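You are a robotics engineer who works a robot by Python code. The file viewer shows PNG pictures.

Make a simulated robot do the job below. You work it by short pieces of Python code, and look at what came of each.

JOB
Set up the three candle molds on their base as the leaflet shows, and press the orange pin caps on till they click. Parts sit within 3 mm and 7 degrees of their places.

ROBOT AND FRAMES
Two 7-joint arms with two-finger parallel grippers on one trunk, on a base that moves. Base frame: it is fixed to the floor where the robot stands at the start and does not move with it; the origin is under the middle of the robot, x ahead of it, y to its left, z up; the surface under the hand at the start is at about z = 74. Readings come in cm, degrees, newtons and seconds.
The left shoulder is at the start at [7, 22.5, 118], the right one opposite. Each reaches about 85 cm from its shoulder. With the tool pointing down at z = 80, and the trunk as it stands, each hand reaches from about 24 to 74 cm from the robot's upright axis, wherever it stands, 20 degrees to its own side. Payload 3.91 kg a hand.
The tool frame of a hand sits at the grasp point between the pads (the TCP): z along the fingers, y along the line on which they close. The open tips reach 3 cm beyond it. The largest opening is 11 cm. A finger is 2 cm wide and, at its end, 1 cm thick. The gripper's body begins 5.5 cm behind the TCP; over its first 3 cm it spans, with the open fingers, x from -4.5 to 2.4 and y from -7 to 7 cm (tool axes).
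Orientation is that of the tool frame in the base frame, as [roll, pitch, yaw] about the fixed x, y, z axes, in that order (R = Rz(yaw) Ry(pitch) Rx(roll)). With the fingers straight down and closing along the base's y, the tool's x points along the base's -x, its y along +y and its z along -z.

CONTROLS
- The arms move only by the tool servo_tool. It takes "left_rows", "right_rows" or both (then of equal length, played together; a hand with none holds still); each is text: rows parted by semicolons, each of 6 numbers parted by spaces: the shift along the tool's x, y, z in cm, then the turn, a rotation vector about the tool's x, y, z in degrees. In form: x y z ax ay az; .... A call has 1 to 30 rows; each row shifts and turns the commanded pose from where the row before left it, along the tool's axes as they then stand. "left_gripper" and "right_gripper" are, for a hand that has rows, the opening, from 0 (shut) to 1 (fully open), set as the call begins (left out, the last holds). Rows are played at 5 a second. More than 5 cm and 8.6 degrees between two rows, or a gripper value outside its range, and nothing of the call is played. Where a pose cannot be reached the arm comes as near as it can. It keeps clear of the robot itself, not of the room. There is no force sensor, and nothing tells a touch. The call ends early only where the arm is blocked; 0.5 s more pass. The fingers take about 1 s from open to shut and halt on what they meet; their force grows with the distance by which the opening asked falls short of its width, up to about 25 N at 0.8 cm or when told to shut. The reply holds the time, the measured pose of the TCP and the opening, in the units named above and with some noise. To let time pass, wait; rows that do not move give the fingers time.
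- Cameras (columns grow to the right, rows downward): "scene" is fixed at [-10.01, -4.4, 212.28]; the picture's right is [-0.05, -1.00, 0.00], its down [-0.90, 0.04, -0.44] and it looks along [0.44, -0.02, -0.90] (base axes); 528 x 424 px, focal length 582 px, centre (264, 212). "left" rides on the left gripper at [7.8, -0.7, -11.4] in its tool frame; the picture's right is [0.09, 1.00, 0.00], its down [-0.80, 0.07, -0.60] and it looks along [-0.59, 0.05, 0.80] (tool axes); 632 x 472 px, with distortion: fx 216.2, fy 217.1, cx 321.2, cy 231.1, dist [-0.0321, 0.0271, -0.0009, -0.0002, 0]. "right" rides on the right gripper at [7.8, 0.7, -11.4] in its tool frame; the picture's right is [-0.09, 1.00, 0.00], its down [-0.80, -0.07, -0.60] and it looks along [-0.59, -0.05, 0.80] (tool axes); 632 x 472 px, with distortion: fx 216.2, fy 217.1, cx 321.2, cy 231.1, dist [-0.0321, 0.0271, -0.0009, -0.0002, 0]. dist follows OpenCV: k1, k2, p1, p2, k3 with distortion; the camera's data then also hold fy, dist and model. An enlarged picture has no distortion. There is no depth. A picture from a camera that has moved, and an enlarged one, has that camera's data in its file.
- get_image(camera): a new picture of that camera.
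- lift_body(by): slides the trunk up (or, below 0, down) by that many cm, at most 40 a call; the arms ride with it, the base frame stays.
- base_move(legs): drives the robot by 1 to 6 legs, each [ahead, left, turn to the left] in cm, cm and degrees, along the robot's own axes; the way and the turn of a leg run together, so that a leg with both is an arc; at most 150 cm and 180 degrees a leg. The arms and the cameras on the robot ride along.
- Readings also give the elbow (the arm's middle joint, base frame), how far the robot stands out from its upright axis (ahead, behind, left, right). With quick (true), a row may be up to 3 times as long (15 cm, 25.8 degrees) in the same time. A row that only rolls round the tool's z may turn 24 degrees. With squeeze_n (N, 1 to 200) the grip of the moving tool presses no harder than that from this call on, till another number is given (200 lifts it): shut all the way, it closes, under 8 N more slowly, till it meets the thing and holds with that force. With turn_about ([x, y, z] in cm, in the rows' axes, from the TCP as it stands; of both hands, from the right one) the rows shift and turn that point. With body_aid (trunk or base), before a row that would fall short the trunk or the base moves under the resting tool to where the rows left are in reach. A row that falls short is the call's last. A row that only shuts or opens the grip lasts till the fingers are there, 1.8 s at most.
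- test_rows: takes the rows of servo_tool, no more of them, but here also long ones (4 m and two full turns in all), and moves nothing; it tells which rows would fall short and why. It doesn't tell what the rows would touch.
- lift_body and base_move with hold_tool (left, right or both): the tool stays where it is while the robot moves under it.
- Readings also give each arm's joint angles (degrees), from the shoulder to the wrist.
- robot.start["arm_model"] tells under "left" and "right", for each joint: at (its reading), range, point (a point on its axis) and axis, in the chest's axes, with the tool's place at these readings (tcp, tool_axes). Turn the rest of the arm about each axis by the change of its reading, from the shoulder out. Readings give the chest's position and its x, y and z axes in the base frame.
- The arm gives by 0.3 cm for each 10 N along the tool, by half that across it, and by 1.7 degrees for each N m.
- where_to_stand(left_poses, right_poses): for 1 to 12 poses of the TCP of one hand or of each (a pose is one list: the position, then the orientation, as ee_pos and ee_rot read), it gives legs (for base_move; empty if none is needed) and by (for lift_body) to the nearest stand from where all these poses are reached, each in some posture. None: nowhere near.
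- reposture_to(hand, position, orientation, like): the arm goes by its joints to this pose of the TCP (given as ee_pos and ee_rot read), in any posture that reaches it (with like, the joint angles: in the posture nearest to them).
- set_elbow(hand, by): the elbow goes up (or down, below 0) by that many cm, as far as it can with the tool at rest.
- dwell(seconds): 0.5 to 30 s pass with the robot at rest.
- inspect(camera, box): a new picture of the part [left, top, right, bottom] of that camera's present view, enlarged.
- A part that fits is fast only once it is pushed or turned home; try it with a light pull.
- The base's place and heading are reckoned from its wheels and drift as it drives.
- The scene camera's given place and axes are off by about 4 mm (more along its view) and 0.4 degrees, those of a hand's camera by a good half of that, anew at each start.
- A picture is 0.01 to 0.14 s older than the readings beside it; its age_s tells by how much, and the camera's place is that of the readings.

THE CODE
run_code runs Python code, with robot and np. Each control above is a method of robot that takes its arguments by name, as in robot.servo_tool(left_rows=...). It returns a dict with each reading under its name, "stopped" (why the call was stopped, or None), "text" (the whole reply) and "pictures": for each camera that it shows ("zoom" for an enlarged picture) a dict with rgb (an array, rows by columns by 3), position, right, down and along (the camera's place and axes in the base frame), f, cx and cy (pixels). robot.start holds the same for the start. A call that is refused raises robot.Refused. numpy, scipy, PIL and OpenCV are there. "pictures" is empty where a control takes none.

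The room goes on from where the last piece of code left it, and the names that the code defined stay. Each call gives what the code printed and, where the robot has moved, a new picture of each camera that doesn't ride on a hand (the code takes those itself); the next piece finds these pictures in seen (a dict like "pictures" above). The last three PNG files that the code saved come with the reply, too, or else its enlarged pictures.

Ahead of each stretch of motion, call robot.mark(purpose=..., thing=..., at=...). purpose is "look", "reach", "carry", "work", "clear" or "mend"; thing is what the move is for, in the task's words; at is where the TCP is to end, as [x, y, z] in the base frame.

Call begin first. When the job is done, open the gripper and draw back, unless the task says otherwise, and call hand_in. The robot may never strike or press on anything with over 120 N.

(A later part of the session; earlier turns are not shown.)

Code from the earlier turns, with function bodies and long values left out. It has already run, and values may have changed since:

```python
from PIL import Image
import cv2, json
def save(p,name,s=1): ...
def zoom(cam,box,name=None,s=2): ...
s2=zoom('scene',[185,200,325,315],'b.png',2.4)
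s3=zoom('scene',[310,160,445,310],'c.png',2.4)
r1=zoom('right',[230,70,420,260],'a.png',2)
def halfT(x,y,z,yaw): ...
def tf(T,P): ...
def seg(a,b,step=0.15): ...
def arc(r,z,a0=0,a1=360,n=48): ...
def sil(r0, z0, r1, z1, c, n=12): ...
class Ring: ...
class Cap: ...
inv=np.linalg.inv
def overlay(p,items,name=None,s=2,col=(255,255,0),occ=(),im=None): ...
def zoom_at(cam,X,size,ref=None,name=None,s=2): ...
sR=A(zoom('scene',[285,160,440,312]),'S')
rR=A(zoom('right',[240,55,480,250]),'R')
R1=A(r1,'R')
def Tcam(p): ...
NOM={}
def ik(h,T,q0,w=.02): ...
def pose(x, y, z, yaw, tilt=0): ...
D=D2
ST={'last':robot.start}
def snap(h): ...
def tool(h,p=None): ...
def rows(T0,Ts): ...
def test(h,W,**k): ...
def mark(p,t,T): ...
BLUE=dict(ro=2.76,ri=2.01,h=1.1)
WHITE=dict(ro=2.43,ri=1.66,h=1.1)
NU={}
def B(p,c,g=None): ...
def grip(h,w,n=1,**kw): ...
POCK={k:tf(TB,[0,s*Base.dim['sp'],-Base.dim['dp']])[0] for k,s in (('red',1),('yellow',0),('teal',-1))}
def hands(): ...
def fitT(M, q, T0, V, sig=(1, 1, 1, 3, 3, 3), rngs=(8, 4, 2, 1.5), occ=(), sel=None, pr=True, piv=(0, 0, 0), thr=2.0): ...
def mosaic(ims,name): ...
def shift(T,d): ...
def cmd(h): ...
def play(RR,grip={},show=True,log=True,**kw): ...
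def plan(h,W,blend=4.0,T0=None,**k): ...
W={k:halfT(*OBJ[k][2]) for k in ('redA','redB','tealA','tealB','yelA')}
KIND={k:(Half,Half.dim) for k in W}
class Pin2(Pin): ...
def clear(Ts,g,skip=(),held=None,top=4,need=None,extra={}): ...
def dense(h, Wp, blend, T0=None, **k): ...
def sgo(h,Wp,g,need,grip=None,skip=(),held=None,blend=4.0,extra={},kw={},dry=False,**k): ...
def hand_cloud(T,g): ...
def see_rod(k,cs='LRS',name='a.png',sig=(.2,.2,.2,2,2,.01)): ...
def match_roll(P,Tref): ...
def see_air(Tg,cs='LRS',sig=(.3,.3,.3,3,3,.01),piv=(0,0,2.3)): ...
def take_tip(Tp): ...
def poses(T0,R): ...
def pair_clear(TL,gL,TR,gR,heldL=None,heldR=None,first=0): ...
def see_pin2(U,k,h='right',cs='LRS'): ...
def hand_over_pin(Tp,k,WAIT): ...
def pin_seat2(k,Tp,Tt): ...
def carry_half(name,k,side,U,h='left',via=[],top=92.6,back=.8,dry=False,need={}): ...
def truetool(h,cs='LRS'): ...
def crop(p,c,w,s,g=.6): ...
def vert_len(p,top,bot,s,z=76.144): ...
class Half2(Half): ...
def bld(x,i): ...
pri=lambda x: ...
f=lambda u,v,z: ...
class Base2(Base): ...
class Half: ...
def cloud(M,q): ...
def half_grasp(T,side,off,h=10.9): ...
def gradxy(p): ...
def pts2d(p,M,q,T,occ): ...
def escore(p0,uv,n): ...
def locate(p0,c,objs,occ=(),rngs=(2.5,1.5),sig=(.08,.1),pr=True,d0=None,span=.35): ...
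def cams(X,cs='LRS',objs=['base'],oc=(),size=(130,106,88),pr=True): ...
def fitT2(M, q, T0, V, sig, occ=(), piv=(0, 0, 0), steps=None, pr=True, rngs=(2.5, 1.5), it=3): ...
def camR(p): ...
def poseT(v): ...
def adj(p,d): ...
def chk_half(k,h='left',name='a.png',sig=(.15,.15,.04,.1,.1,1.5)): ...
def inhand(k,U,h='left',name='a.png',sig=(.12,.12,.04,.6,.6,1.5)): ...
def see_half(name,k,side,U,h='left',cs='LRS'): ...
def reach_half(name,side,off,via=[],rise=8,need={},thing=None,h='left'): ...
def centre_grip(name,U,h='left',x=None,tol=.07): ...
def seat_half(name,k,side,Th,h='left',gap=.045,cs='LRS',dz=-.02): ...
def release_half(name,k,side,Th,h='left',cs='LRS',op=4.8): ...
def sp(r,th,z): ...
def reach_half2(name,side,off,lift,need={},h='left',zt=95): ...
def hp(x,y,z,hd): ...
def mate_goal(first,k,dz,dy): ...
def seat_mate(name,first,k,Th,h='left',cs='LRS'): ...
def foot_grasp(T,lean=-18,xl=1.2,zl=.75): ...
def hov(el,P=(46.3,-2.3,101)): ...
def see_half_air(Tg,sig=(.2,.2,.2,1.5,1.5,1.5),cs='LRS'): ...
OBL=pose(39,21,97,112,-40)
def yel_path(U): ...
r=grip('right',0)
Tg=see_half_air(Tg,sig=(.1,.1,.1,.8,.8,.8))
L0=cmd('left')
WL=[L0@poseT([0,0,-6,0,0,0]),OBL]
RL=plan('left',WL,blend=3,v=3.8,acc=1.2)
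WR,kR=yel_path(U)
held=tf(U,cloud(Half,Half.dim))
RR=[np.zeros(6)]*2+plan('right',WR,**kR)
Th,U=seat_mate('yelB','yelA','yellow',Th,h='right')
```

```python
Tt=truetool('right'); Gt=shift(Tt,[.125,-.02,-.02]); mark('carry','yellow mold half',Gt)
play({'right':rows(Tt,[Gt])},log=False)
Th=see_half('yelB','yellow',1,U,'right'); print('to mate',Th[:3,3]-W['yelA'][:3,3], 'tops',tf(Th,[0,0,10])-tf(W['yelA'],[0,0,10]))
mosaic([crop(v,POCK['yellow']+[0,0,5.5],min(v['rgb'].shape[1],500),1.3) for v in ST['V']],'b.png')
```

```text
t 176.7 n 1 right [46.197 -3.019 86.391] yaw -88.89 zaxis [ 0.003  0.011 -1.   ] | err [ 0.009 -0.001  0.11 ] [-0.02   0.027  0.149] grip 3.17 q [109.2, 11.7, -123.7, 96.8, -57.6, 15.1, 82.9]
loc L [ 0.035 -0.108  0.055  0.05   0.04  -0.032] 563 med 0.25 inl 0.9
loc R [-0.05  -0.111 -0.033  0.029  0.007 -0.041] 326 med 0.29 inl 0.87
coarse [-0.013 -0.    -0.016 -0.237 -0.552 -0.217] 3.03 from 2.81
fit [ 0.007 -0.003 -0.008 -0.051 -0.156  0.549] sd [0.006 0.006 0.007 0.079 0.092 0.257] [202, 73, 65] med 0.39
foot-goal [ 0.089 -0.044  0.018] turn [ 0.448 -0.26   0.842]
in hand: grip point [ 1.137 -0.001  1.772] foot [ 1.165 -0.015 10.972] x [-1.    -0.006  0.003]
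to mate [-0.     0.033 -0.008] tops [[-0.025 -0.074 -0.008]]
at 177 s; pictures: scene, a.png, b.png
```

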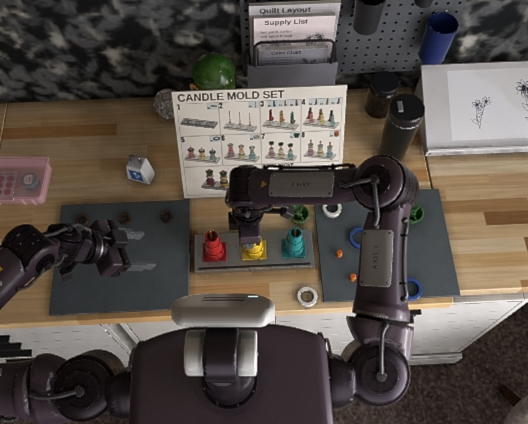

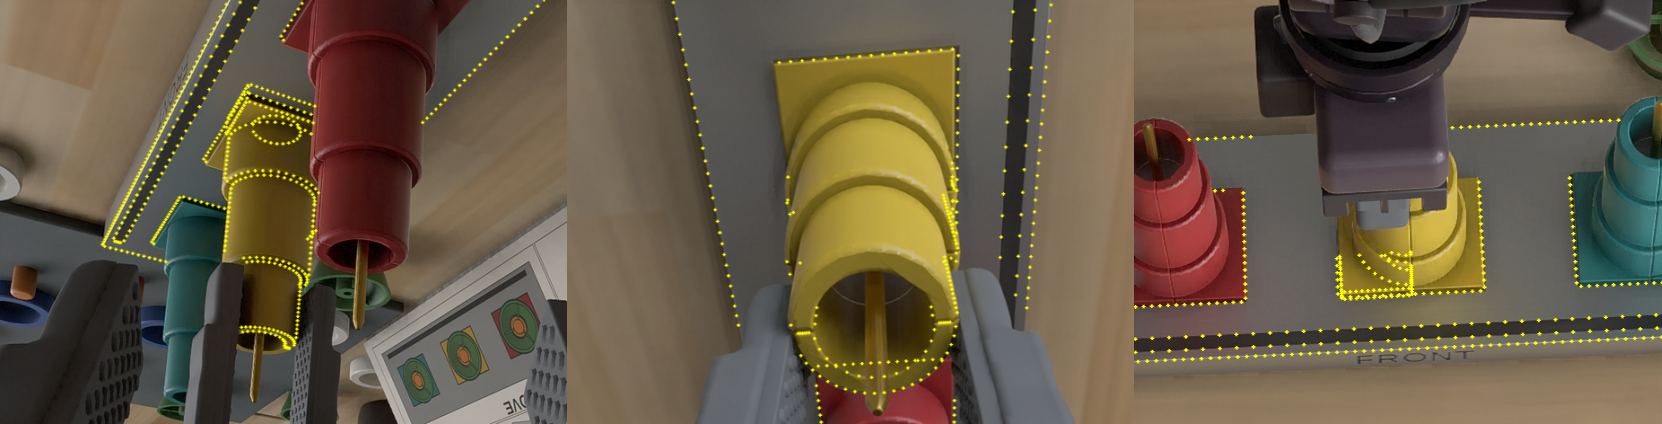

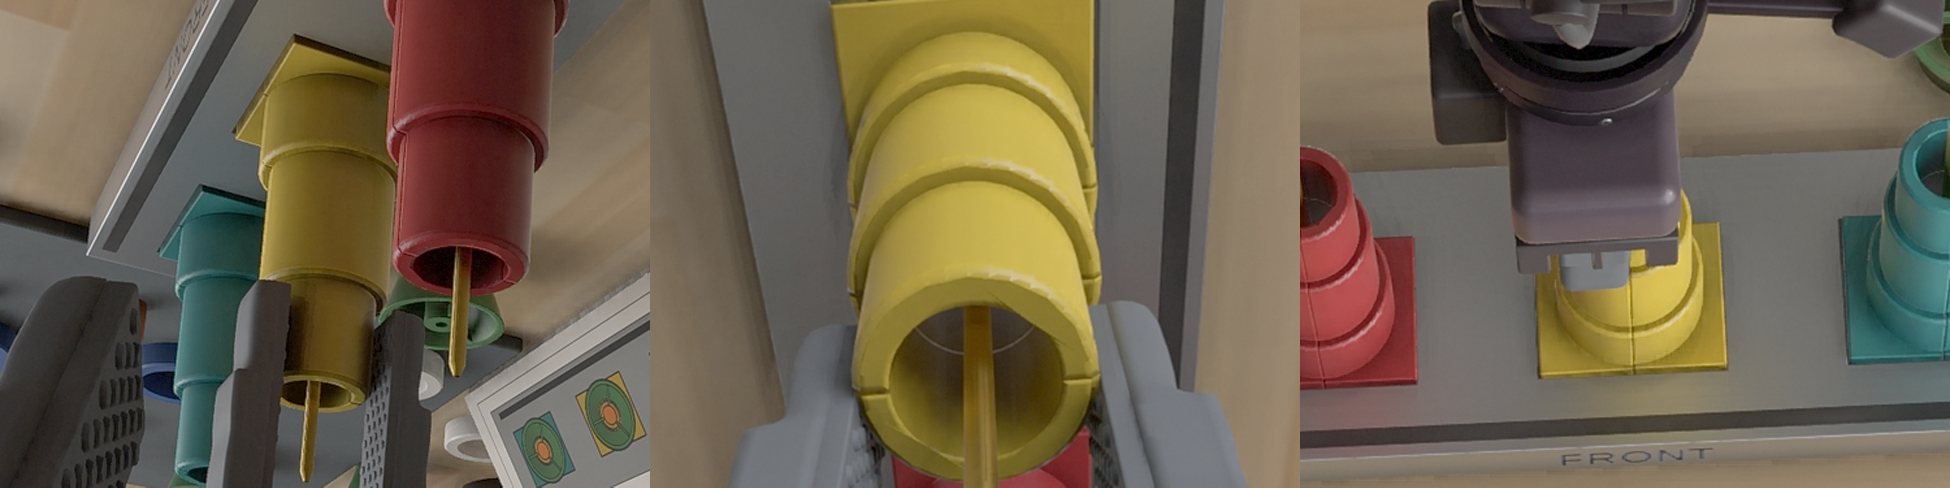

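```python
T=release_half('yelB','yellow',1,Th,h='right')
print('to mate',T[:3,3]-W['yelA'][:3,3])
mosaic([crop(v,POCK['yellow']+[0,0,5.5],min(v['rgb'].shape[1],500),1.3) for v in ST['V']],'a.png')
z=zoom('scene',[280,160,470,312],'b.png',1.5)
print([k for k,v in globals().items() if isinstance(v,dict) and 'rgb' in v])
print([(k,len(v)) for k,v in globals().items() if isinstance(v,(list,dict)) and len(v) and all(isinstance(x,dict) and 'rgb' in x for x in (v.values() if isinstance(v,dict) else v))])
```

```text
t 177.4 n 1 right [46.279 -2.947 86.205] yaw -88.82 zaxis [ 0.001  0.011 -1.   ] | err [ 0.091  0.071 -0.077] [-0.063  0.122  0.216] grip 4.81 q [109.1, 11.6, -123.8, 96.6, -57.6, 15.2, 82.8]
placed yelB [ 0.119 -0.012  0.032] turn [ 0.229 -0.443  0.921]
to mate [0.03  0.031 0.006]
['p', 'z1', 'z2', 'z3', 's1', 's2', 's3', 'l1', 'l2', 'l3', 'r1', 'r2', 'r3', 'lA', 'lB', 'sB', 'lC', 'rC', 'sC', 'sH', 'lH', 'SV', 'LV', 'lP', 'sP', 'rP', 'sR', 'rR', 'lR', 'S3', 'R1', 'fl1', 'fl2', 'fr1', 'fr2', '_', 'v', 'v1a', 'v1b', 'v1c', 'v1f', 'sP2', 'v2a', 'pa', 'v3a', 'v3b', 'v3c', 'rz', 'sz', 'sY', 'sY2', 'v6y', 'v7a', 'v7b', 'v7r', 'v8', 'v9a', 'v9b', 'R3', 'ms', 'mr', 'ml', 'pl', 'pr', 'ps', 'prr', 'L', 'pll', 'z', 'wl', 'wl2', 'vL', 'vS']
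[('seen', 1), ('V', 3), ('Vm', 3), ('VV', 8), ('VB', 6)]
at 177 s; pictures: scene, a.png, b.png
```

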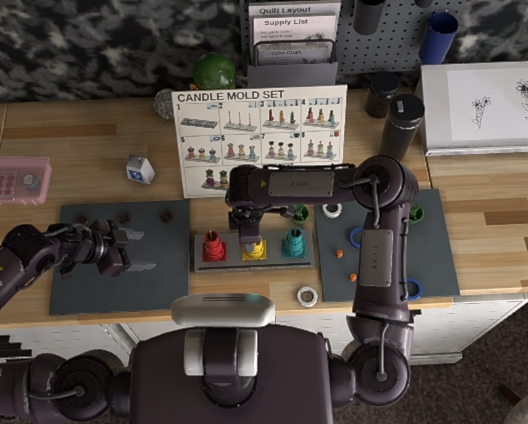

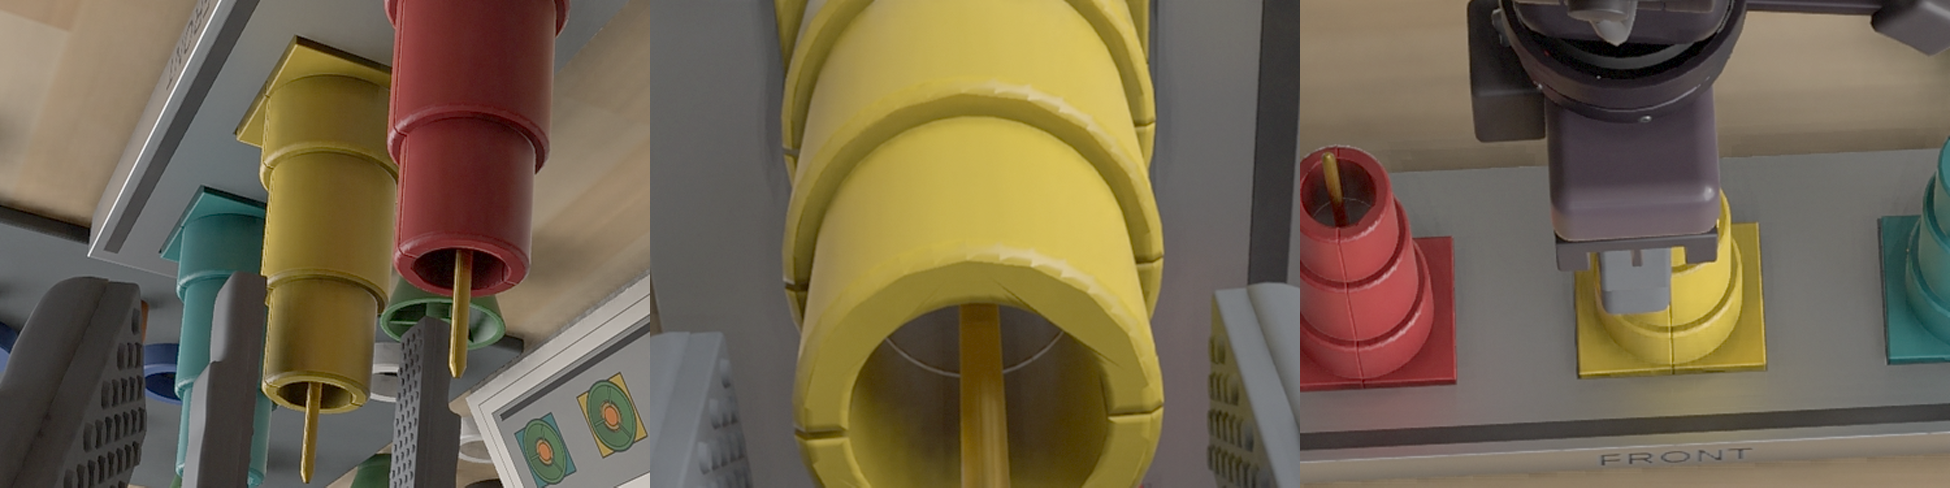

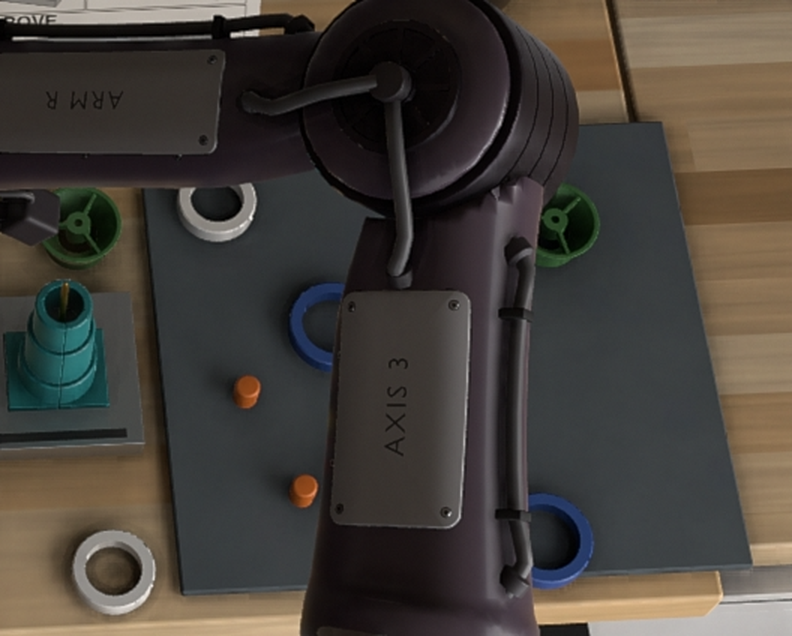

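```python
names=['z1','z2','z3','s1','s2','s3','r1','r2','r3','rC','sC','rP','sR','rR','R1','R3','rz','sz','v7r','prr']
ims=[]
for n_ in names:
    im=cv2.resize(globals()[n_]['rgb'],(380,285),interpolation=cv2.INTER_AREA).copy(); cv2.putText(im,n_,(5,25),0,.9,(255,255,0),2); ims.append(im)
Image.fromarray(np.vstack([np.hstack(ims[i:i+5]) for i in range(0,20,5)])).save('a.png')
z=zoom('scene',[170,85,350,200],'b.png',2.2)
```

```text
at 177 s; pictures: a.png, b.png
```

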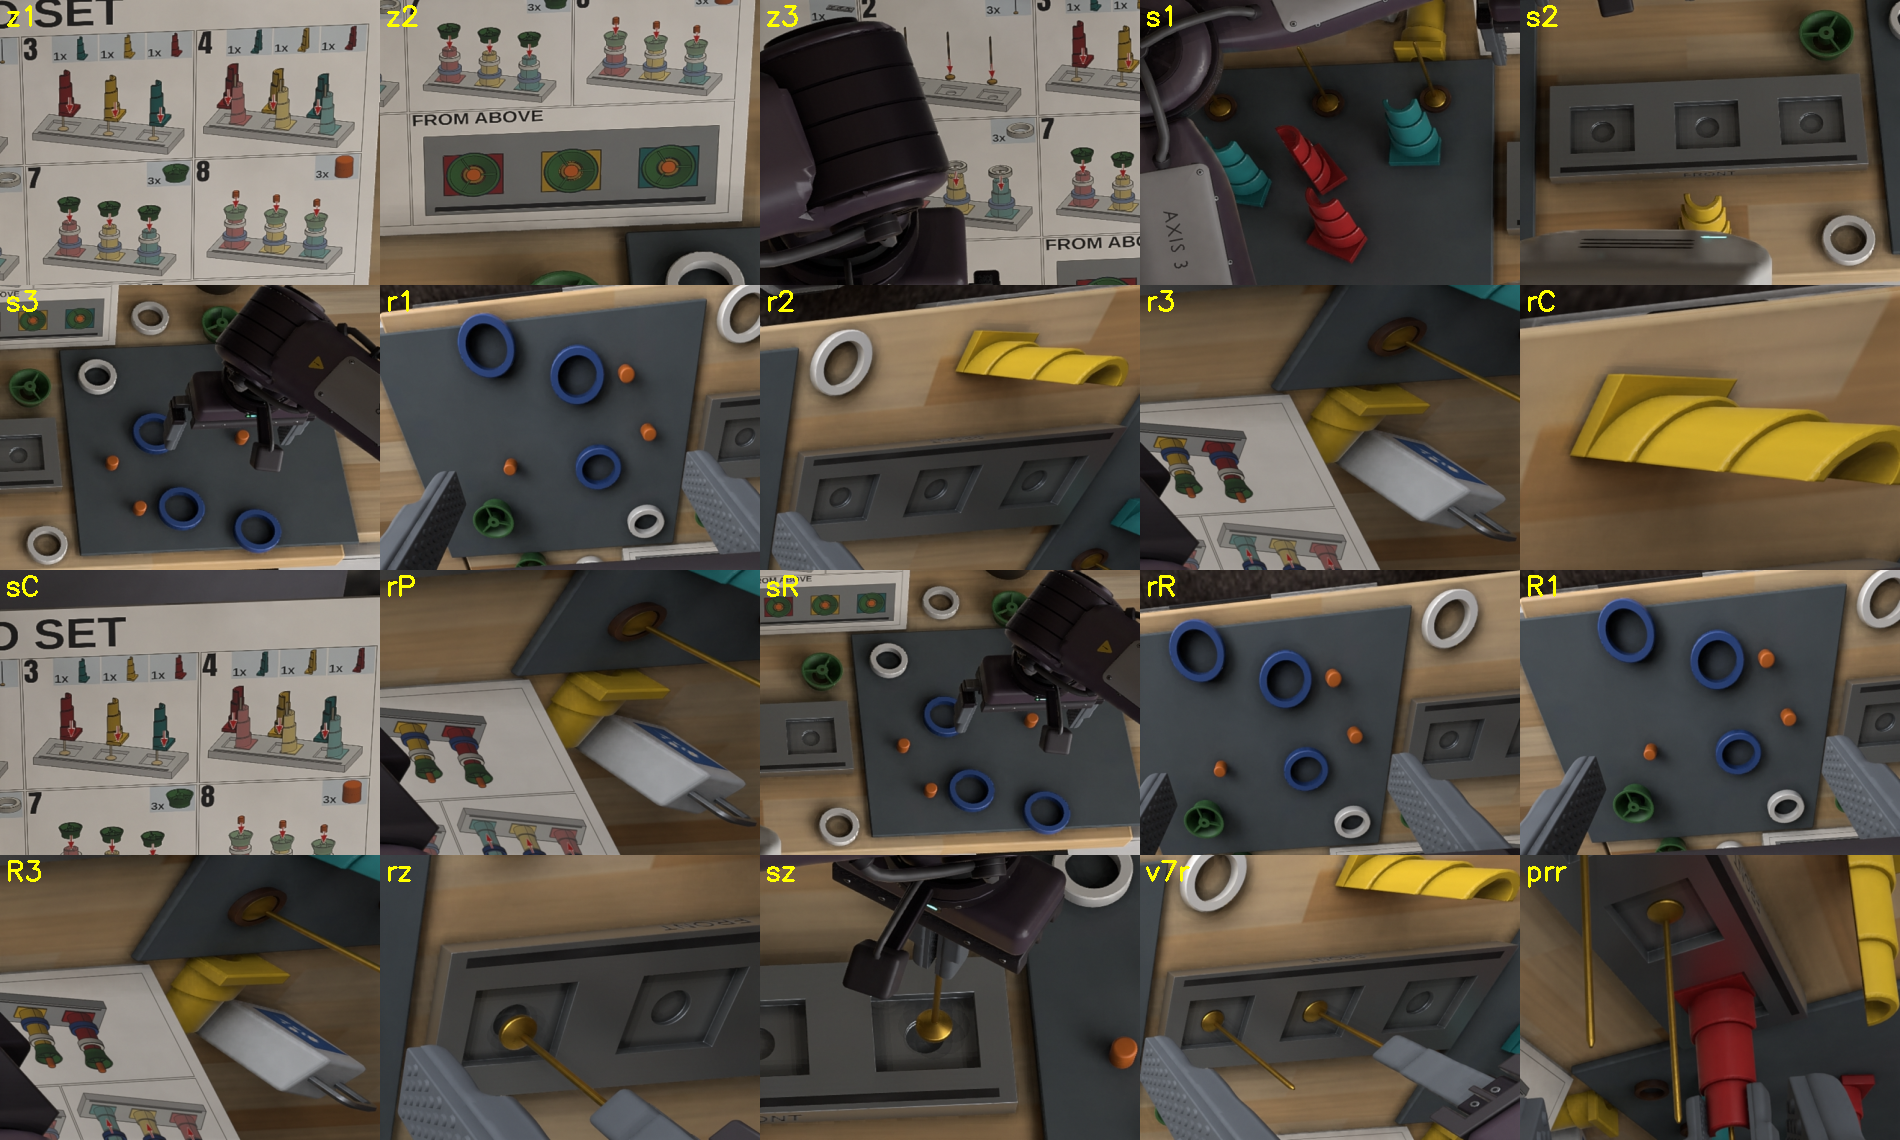

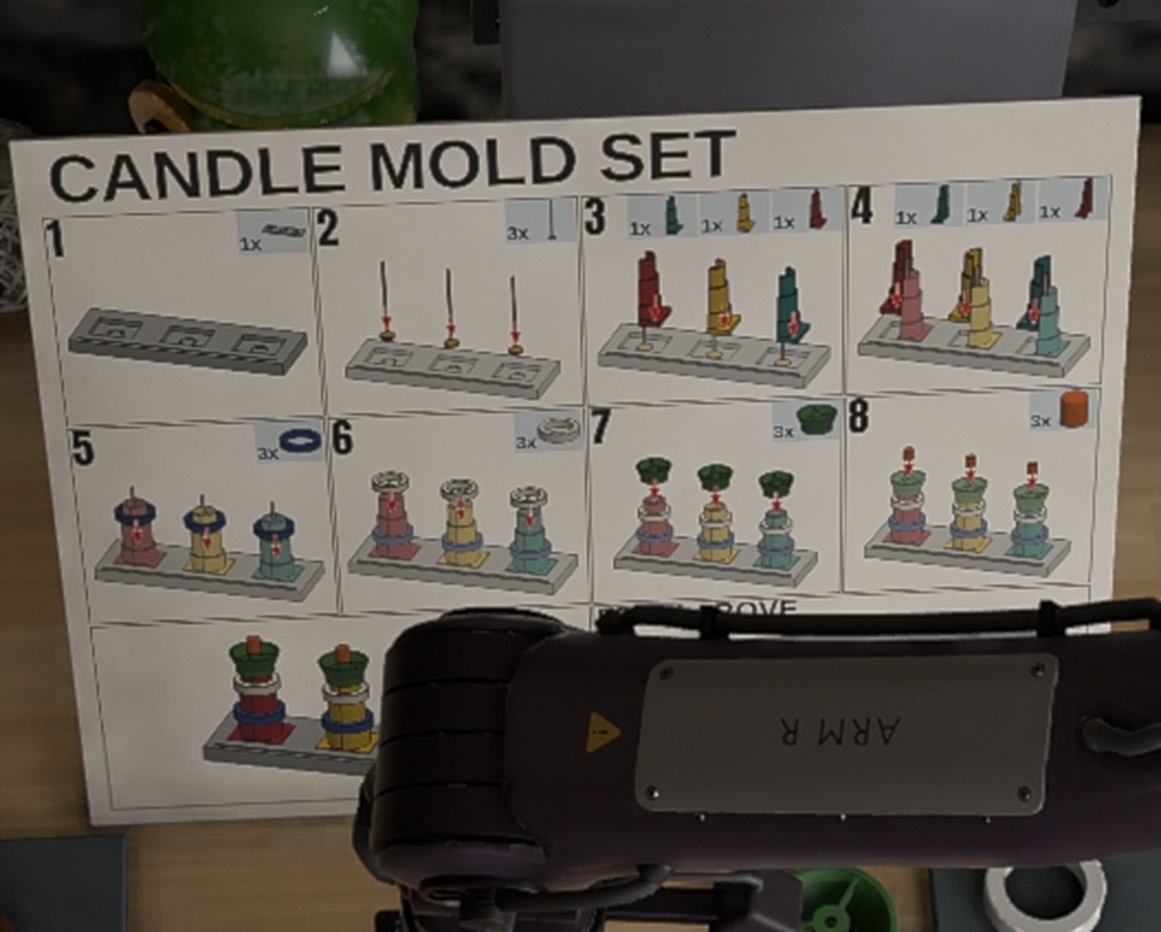

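```python
a=zoom('scene',[258,138,346,180],'a.png',3)
save(snap('left'),'b.png',2)
f1=zoom_at('left',np.array([[55.75,-16.3,74.1],[55.75,-16.3,77]]),106)
f2=zoom_at('scene',np.array([[55.75,-16.3,74.1],[55.75,-16.3,77]]),88)
mosaic([crop(B(f1,'L'),[55.75,-16.3,76],200,3),crop(B(f2,'S'),[55.75,-16.3,76],200,3),crop(B(s2,'S'),[55.75,-16.3,76],140,4.3)],'c.png')
```

```text
at 177 s; pictures: a.png, b.png, c.png
```

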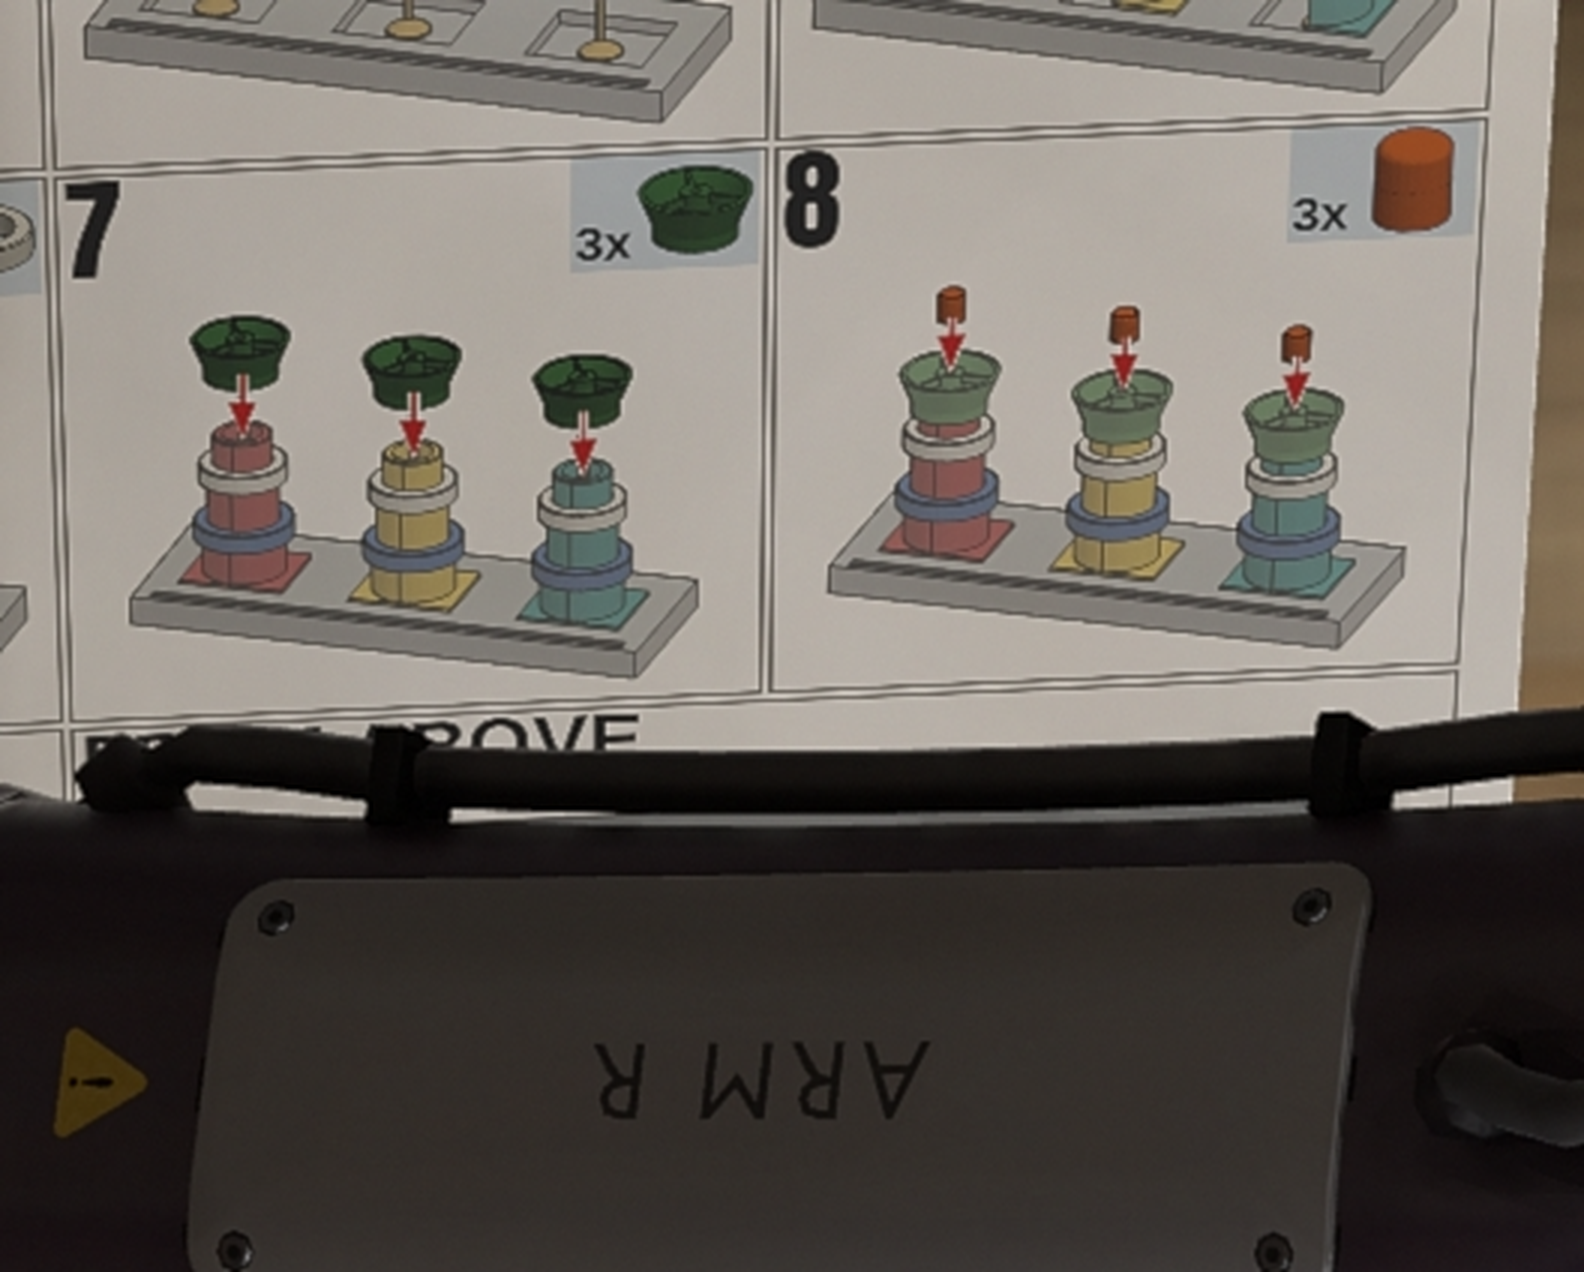

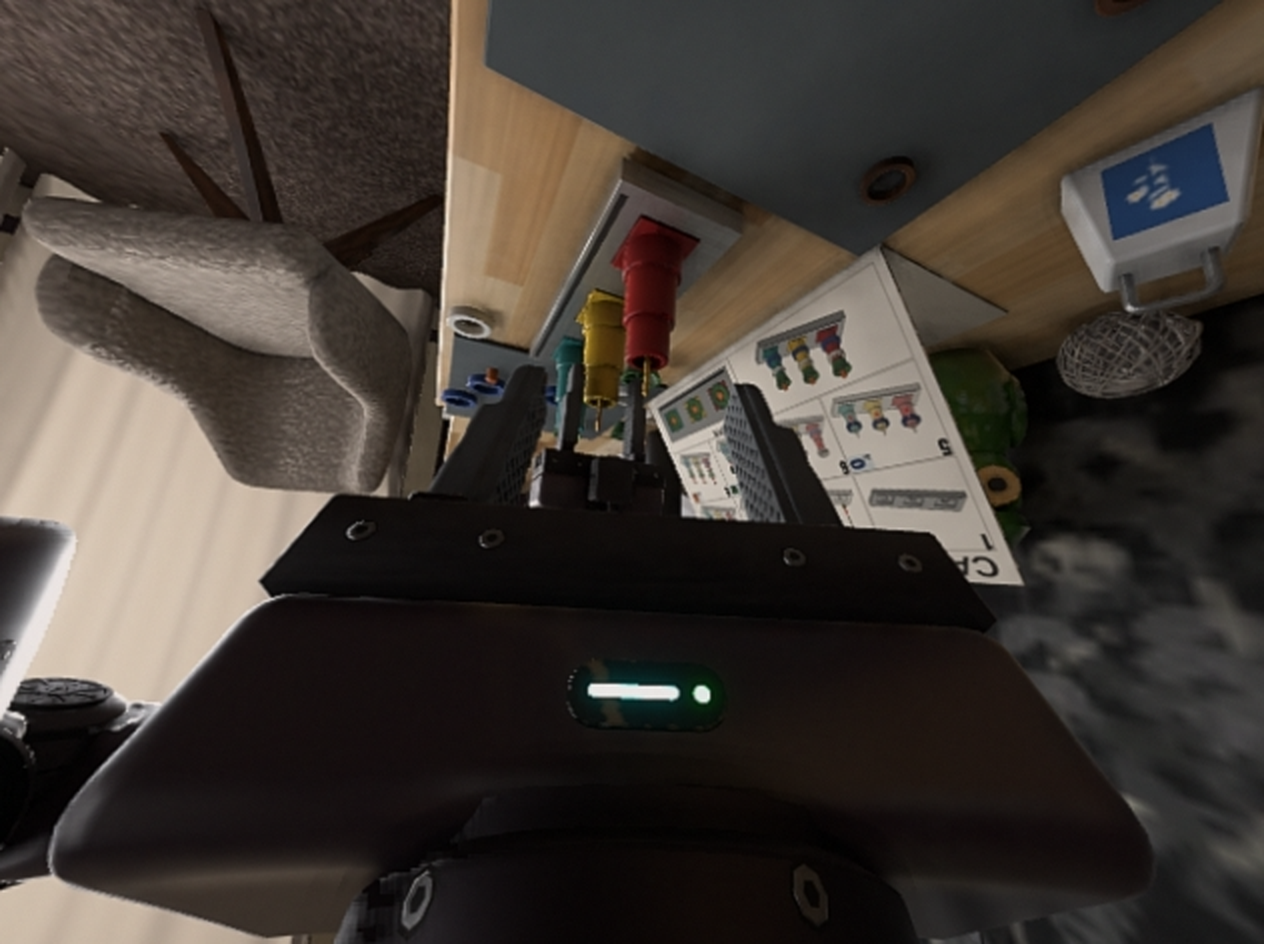

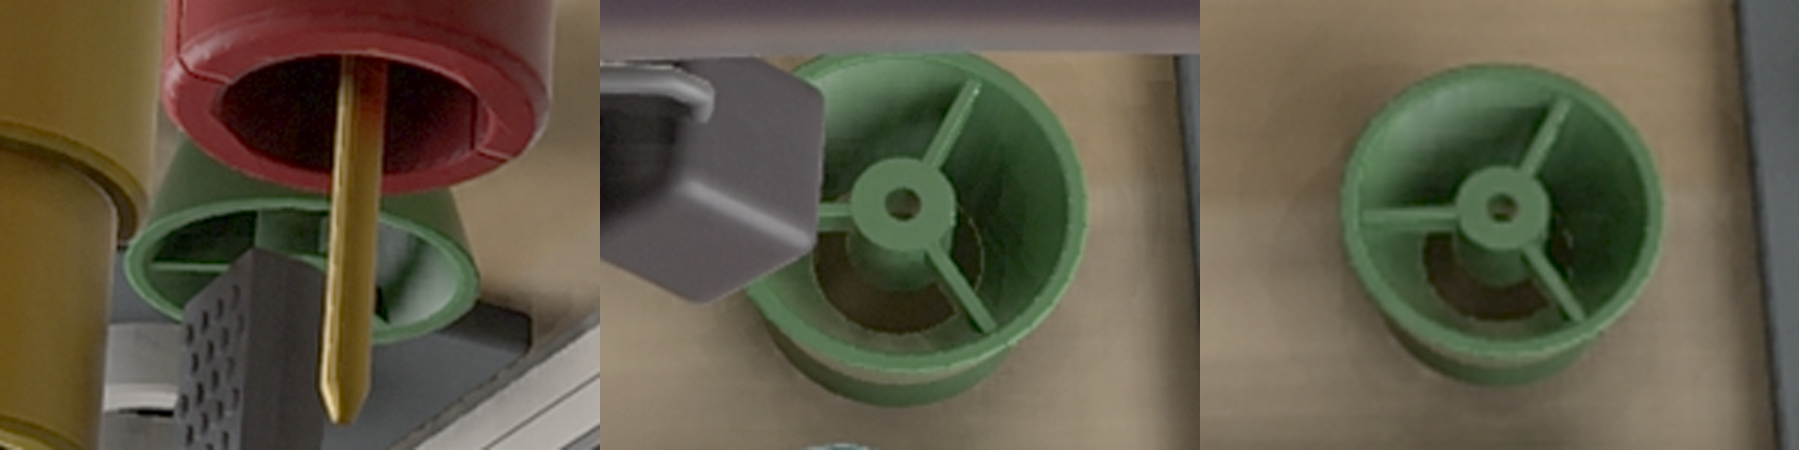

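```python
print(list(NU.keys()))
VS=[B(sR,'S'),B(s3,'S')]; VR=[B(rR,'R'),B(R1,'R')]
RG={'blue1':(48.51,-31.58,74.85),'blue2':(37.75,-33.5,74.85),'blue3':(34.3,-42.35,74.85),'white1':(57.41,-25.18,74.85),'white2':(66.8,-33.27,74.13),'white3':(33.82,-16.78,74.13)}
for k,p_ in RG.items():
    q=BLUE if k[0]=='b' else WHITE
    W[k]=fitT(Ring,q,halfT(*p_,0),VS+VR,sig=(.3,.3,.02,.1,.1,.01),rngs=(5,3,2),pr=False); KIND[k]=(Ring,q); print(k,W[k][:3,3])
for k,p_ in {'cap1':(44.4,-25.7,74.85),'cap2':(37.9,-28.4,74.85),'cap3':(47.3,-42.41,74.85)}.items():
    W[k]=fitT(Cap,Cap.dim,halfT(*p_,0),VS+VR,sig=(.3,.3,.02,.1,.1,.01),rngs=(5,3,2),pr=False); KIND[k]=(Cap,Cap.dim); print(k,W[k][:3,3])
class Fun:
    dim=dict(rc=1.95,hc=1.1,rt=2.5,h=2.9,rin=2.3,rh=.7,hh=2.9,r0=.22,ro=1.25,hs=2.6,ws=.1)
    @staticmethod
    def edges(q,c):
        E=[arc(q['rt']-.02,q['h']-.02,n=60),arc(q['rin'],q['h'],n=60),arc(q['rh']-.02,q['hh']-.02,n=24),arc(q['r0'],q['hh'],n=12),arc(q['rc'],.02,n=48)]
        E+=sil(q['rc'],.1,q['rc'],q['hc']-.1,c,5)+sil(q['rc']+.03,q['hc']+.1,q['rt']-.03,q['h']-.1,c,8)
        for a in np.radians([0,120,240]):
            u=np.array([np.cos(a),np.sin(a),0]); n=np.array([-u[1],u[0],0])
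            for s in (1,-1): E.append(seg(u*(q['rh']+.1)+n*s*q['ws']+[0,0,q['hs']],u*2.05+n*s*q['ws']+[0,0,q['hs']],-8))
        return E
    @staticmethod
    def inside(q,P,e=.04):
        r=np.hypot(P[...,0],P[...,1]); z=P[...,2]; ro=np.interp(z,[q['hc'],q['h']],[q['rc'],q['rt']]); ri=np.interp(z,[q['hc'],q['h']],[q['ro'],q['rin']])
        return (z>e)&(((z<q['h']-e)&(r<ro-e)&(r>ri+e))|((r<q['rh']-e)&(r>q['r0']+e)&(z>q['hc'])&(z<q['hh']-e)))
_cloud0=cloud
def cloud(M,q):
    if M is Ring: return np.vstack([arc(r,z,n=40)[0] for r in (q['ro'],q['ri']) for z in (0,q['h']/2,q['h'])])
    if M is Cap: return np.vstack([arc(r,z,n=16)[0] for r,z in ((q['r'],0),(q['r'],.6),(q['r'],1.2),(q['r'],q['h']),(.3,q['h']))])
    if M is Fun: return np.vstack([arc(r,z,n=36)[0] for r,z in ((q['rc'],0),(q['rc'],q['hc']),((q['rc']+q['rt'])/2,(q['hc']+q['h'])/2),(q['rt'],q['h']),(q['rh'],q['hh']))])
    return _cloud0(M,q)
for k,p_ in {'fun1':(55.75,-16.3,74.13,90),'fun2':(54.15,-45.7,74.85,100),'fun3':(64.5,-42.3,74.13,0)}.items(): W[k]=halfT(*p_); KIND[k]=(Fun,Fun.dim)
its=[(*KIND[k],W[k]) for k in W if k[:3] in('blu','whi','cap','fun')]
mosaic([overlay(v,its,s=2) for v in (VS[0],VR[1])],'a.png')
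```

```text
[1, 2, 3, 4, 5, 7, 8, 9, 10, 11, 12, 13]
blue1 [ 48.481 -31.674  74.843]
blue2 [ 37.692 -33.562  74.839]
blue3 [ 34.16  -42.37   74.852]
white1 [ 57.423 -25.252  74.835]
white2 [ 66.789 -33.261  74.129]
white3 [ 33.797 -16.861  74.113]
cap1 [ 44.366 -25.784  74.838]
cap2 [ 37.871 -28.477  74.841]
cap3 [ 47.222 -42.495  74.848]
at 177 s; pictures: none, as the robot has not moved
```

```python
import os; print(os.getcwd(),[ (f,os.path.getsize(f)) for f in os.listdir('.') if f.endswith('png')][:10])
mosaic([overlay(v,its,s=1.5) for v in (VS[0],VR[1])],'d.png')
```

```text
/workdir/runs/start0 [('r.png', 701484), ('a.png', 1732805), ('c.png', 612991), ('l.png', 970194), ('b.png', 964389)]
at 177 s; pictures: d.png
```

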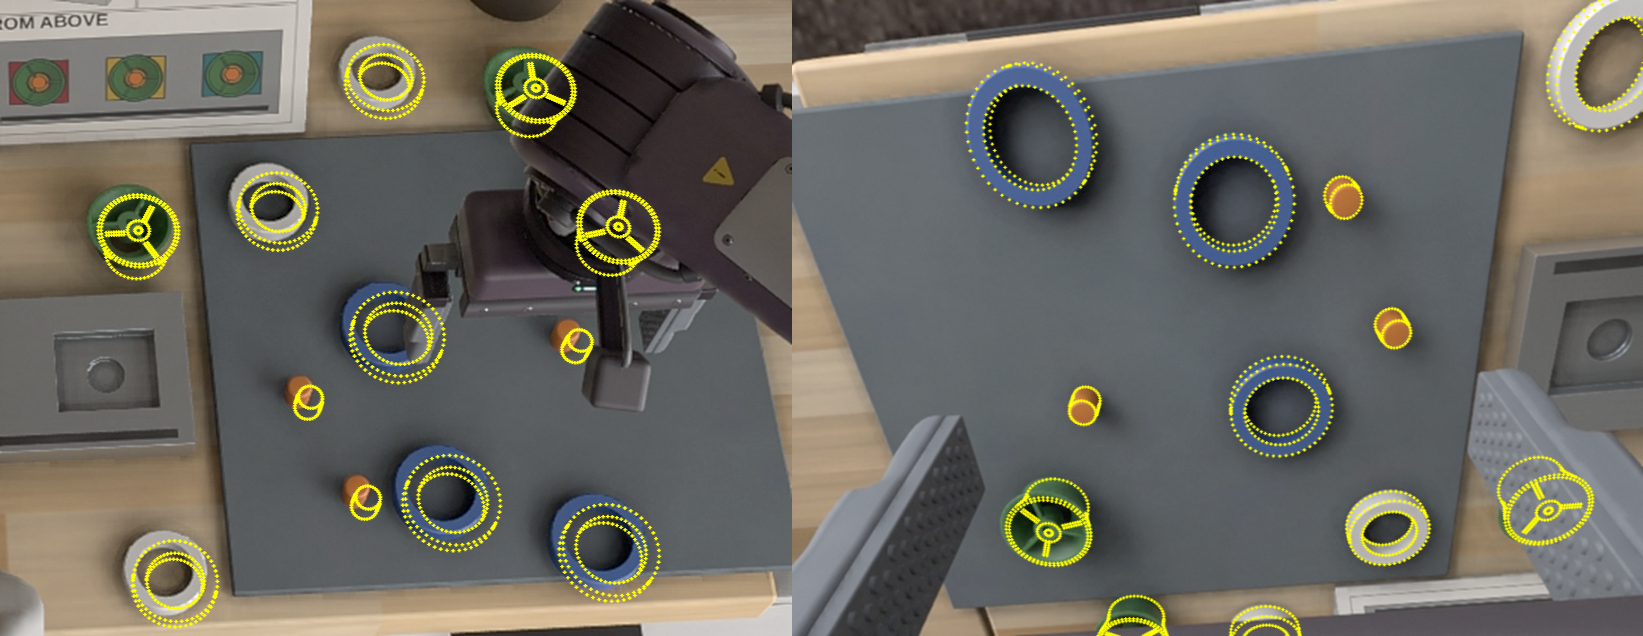

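```python
sN=B(zoom('scene',[280,160,470,312]),'S')
VS=[B(s3,'S'),sN]; VR=[B(r1,'R')]
for k in W:
    if k[:3] in ('blu','whi','cap'):
        W[k]=fitT(*KIND[k],W[k],VS+VR,sig=(.3,.3,.02,.1,.1,.01),rngs=(4,3,2),pr=False); print(k,W[k][:3,3])
its=[(*KIND[k],W[k]) for k in W if k[:3] in('blu','whi','cap','fun')]
mosaic([overlay(v,its,s=1.3) for v in (VS[0],VS[1],VR[0])],'e.png')
qR=np.array(ST['last']['right_joint angles'])
for yaw in (0,-30,-60,195):
    for P in ((45.4,5.83,82),(45.4,-14.2,82),(45.4,5.83,95),(48,-31.6,78),(34,-42,78)):
        q,e=ik('right',pose(*P,yaw,26),qR); print(yaw,P,np.round(q),round(e,2))
```

```text
blue1 [ 48.489 -31.55   74.851]
blue2 [ 37.686 -33.448  74.844]
blue3 [ 34.169 -42.248  74.857]
white1 [ 57.407 -25.167  74.849]
white2 [ 66.774 -33.268  74.127]
white3 [ 33.799 -16.757  74.131]
cap1 [ 44.361 -25.666  74.846]
cap2 [ 37.855 -28.365  74.85 ]
cap3 [ 47.247 -42.363  74.848]
0 (45.4, 5.83, 82) [ 107.  -12. -130.   96.  -53.  -12.   17.] 0.0
0 (45.4, -14.2, 82) [ 110.   28. -139.  119.  -44.  -28.   -8.] 0.0
0 (45.4, 5.83, 95) [ 128.   -7. -122.  105.  -55.    3.   20.] 0.0
0 (48, -31.6, 78) [ 102.   64. -138.  110.  -31.  -23.  -55.] 0.0
0 (34, -42, 78) [  76.  105. -117.  122.  -25.  -20.  -88.] 0.0
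-30 (45.4, 5.83, 82) [ 101.  -18. -125.   83.  -70.   -5.   41.] 0.0
-30 (45.4, -14.2, 82) [ 108.   15. -136.  112.  -60.  -20.   33.] 0.0
-30 (45.4, 5.83, 95) [ 124.  -15. -120.   93.  -69.   13.   44.] 0.0
-30 (48, -31.6, 78) [ 103.   51. -140.  108.  -46.  -29.   -9.] 0.0
-30 (34, -42, 78) [  81.   98. -120.  125.  -34.  -39.  -51.] 0.0
-60 (45.4, 5.83, 82) [  93.  -23. -121.   64.  -84.    2.   57.] 0.01
-60 (45.4, -14.2, 82) [ 107.    7. -135.  102.  -68.   -4.   61.] 0.0
-60 (45.4, 5.83, 95) [ 120.  -23. -122.   78.  -79.   26.   61.] 0.01
-60 (48, -31.6, 78) [ 101.   38. -137.  100.  -62.  -21.   32.] 0.0
-60 (34, -42, 78) [  95.   82. -131.  121.  -60.  -43.    5.] 0.0
195 (45.4, 5.83, 82) [  98.  -23. -143.   53.  -57.   61.  153.] 0.46
195 (45.4, -14.2, 82) [  98.   11. -130.   74.  -75.   37.  131.] 0.0
195 (45.4, 5.83, 95) [ 114.  -23. -137.   57.  -72.   71.  143.] 0.01
195 (48, -31.6, 78) [  92.   24. -137.   61.  -76.   33.  106.] 0.0
195 (34, -42, 78) [ 100.   58. -137.   92.  -76.   11.  105.] 0.0
at 177 s; pictures: none, as the robot has not moved
```

View /workdir/runs/start0/e.png

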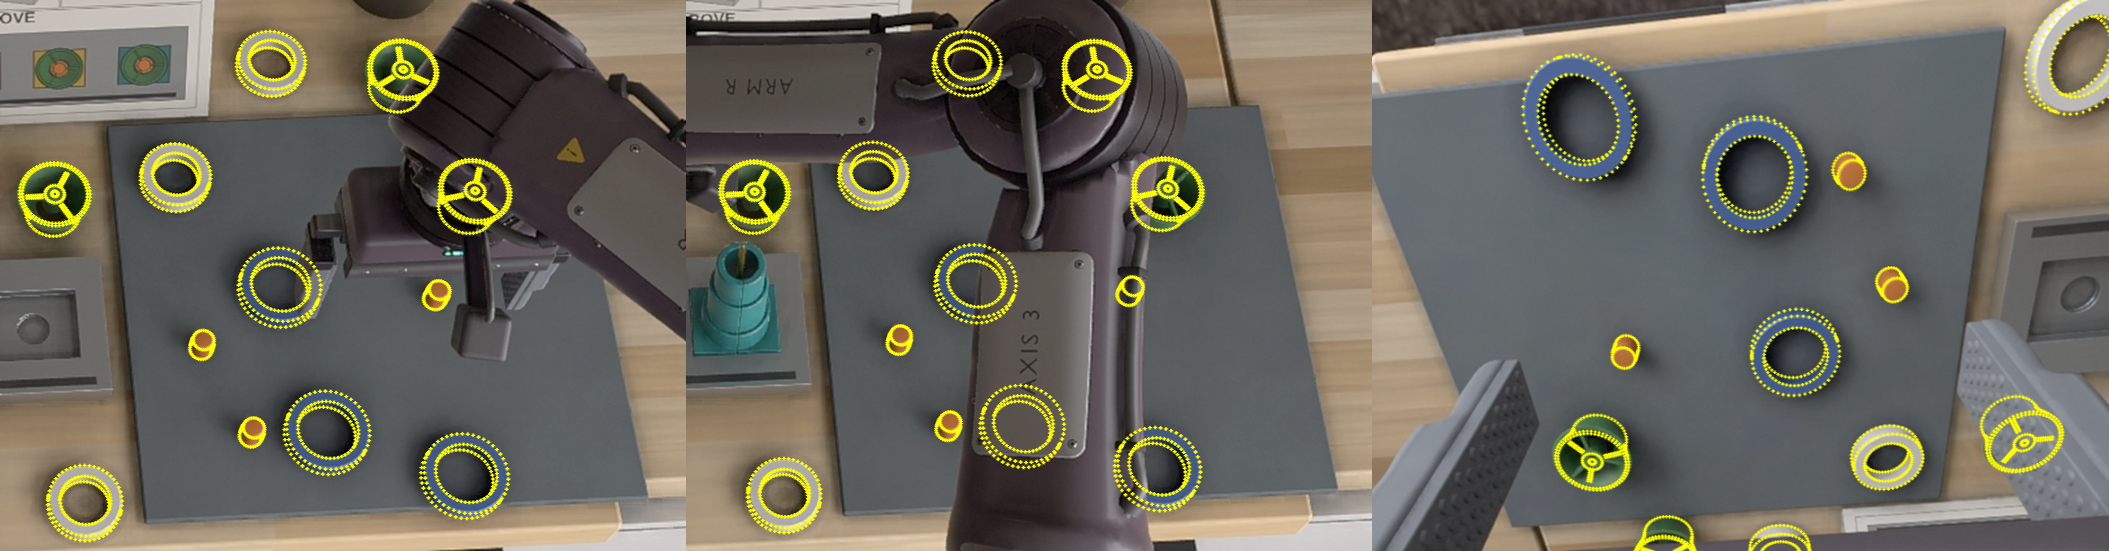

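```python
class Mold:
    dim=Half.dim
    @staticmethod
    def edges(q,c):
        r1,h1,r2,h2,r3,h3,ri,t=[q[k] for k in 'r1,h1,r2,h2,r3,h3,ri,t'.split(',')]; b=.05
        E=[arc(r1-b,h1-b),arc(r2-b,h2-b),arc(r3-b,h3-b),arc(ri+.01,h3-.02),arc(r1,t),arc(r2,h1),arc(r3,h2)]
        for r,z0,z1 in ((r1,t,h1-.2),(r2,h1,h2-.2),(r3,h2,h3-.25)): E+=sil(r,z0,r,z1,c,14)
        return E
    @staticmethod
    def inside(q,P,e=.05):
        r=np.hypot(P[...,0],P[...,1]); z=P[...,2]
        return (r>q['ri']+.04)&(z>.03)&(((r<q['r1']-e)&(z<q['h1']-e))|((r<q['r2']-e)&(z<q['h2']-e))|((r<q['r3']-e)&(z<q['h3']-e)))
PAIR={'red':('redA','redB'),'yellow':('yelA','yelB'),'teal':('tealA','tealB')}
MOLD={k:halfT(*((W[a][:2,3]+W[b][:2,3])/2),POCK[k][2],0) for k,(a,b) in PAIR.items()}
for k in MOLD: print(k,MOLD[k][:3,3])
def ring_grasp(P,yaw,tilt=26,h0=.85,up=3.33):
    a=np.radians(yaw); return pose(P[0]-h0*np.cos(a),P[1]-h0*np.sin(a),P[2]+up,yaw,tilt)
def lefthand(): return {'left':hand_cloud(tool('left'),6.65)}
def see_loose(name,sig=(.25,.25,.03,.1,.1,.01),pic='a.png',T=None):
    M,q=KIND[name]; T=W[name] if T is None else T; oc=hands()[1:]
    v=B(zoom_at('right',tf(T,cloud(M,q)),106),'R'); Tt=Tcam(v)@inv(NOM['right']@poseT(D['R']))
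    T2=fitT2(M,q,T,[v],sig,oc,pr=False); U=inv(Tt)@T2
    if pic: overlay(v,[(M,q,T2)],pic,s=1.2,occ=oc)
    print(name,'at',T2[:3,3],'moved',T2[:3,3]-T[:3,3],'in tool',U[:3,3],'axis',U[:3,2]); ST['v']=v; return T2,Tt,U
T0=cmd('right'); G=ring_grasp(W['blue1'][:3,3],-15)
Wp=[shift(T0,[0,0,9.5]),pose(46.5,-21,96,-50,14),shift(G,[0,0,9]),G]; kk=dict(blend=[3,6,5],v=4.4,acc=1.1,v0=(1.6,1),v1=(1.2,1.5))
test('right',Wp); mark('reach','blue ring',G)
sgo('right',Wp,7.0,{'*':2.0,'yelA':1.2,'yelB':1.2,'blue1':.55,'cap1':1.0},grip=7.0,extra=lefthand(),**kk)
T,Tt,U=see_loose('blue1'); print('tool vs goal',Tt[:3,3]-ring_grasp(T[:3,3],-15)[:3,3])
```

```text
red [46.283  5.803 75.344]
yellow [46.324 -4.2   75.344]
teal [ 46.283 -14.227  75.344]
every row is in reach
clear [('blue1', (0.71, 125, 0)), ('yelA', (1.81, 126, 2)), ('yelB', (1.83, 0, 2)), ('cap1', (3.06, 125, 3))] of 142
t 181.4 n 17 right [ 47.708 -31.516  78.063] yaw -14.86 zaxis [ 0.422 -0.113 -0.9  ] | err [ 0.03  -0.174 -0.112] [-0.056  0.124  0.12 ] grip 7.05 q [91.4, 64.6, -123.5, 110.8, -43.5, -31.9, -37.8]
blue1 at [ 48.508 -31.571  74.876] moved [ 0.019 -0.021  0.026] in tool [-0.683 -0.157  3.21 ] axis [ 0.438  0.001 -0.899]
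tool vs goal [ 0.021 -0.165 -0.144]
at 181 s; pictures: scene, a.png
```

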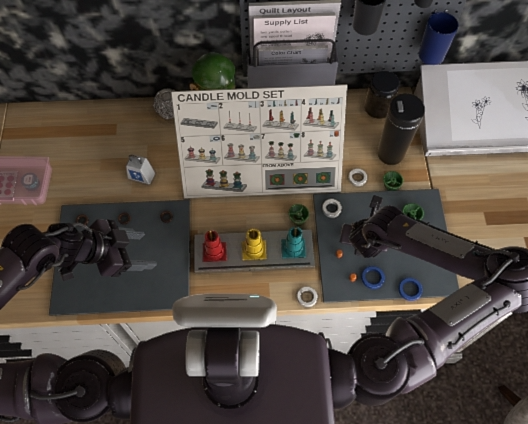

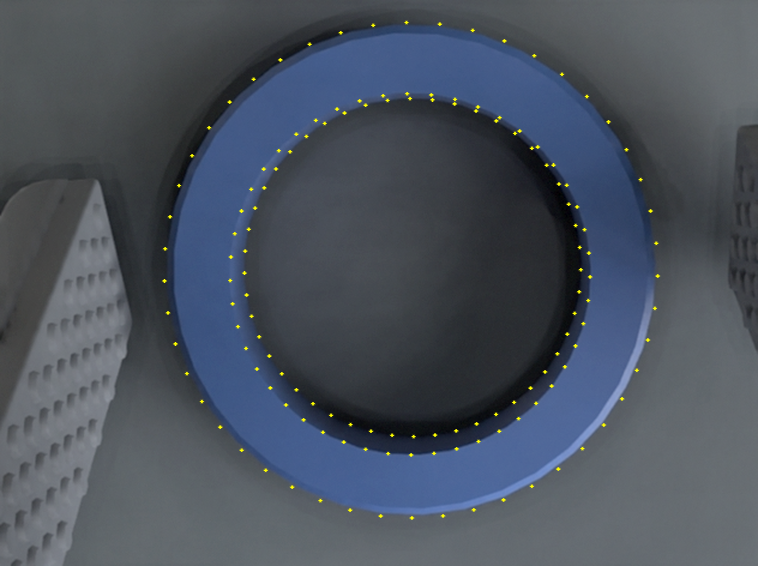

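```python
class Ring2(Ring):
    @staticmethod
    def edges(q,c):
        return [arc(q['ro']-.015,q['h']-.12,n=64),arc(q['ri']+.02,q['h']-.02,n=56),arc(q['ro']-.015,0.12,n=64),arc(q['ri'],0.03,n=56)]+sil(q['ro'],.15,q['ro'],q['h']-.15,c,4)
    @staticmethod
    def inside(q,P,e=.03):
        r=np.hypot(P[...,0],P[...,1]);z=P[...,2]; return (r>q['ri']+e)&(r<q['ro']-e)&(z>e)&(z<q['h']-e)&(r-q['ro']+abs(z-q['h']/2)-q['h']/2<-.15)
_cloud1=cloud
def cloud(M,q): return _cloud1(Ring if M is Ring2 else M,q)
for k in W:
    if KIND[k][0] is Ring: KIND[k]=(Ring2,KIND[k][1])
W['blue1']=T
r=grip('right',0)
T,Tt,U=see_loose('blue1',sig=(.2,.2,.05,.5,.5,.01))
```

```text
t 182.6 n 1 right [ 47.7   -31.467  78.105] yaw -14.92 zaxis [ 0.421 -0.113 -0.9  ] | err [ 0.022 -0.125 -0.069] [0.014 0.163 0.064] grip 5.48 q [91.4, 64.6, -123.4, 110.8, -43.6, -31.9, -37.6]
blue1 at [ 48.474 -31.678  74.87 ] moved [-0.034 -0.107 -0.007] in tool [-0.688  0.002  3.262] axis [ 0.434 -0.001 -0.901]
at 183 s; pictures: scene, a.png
```

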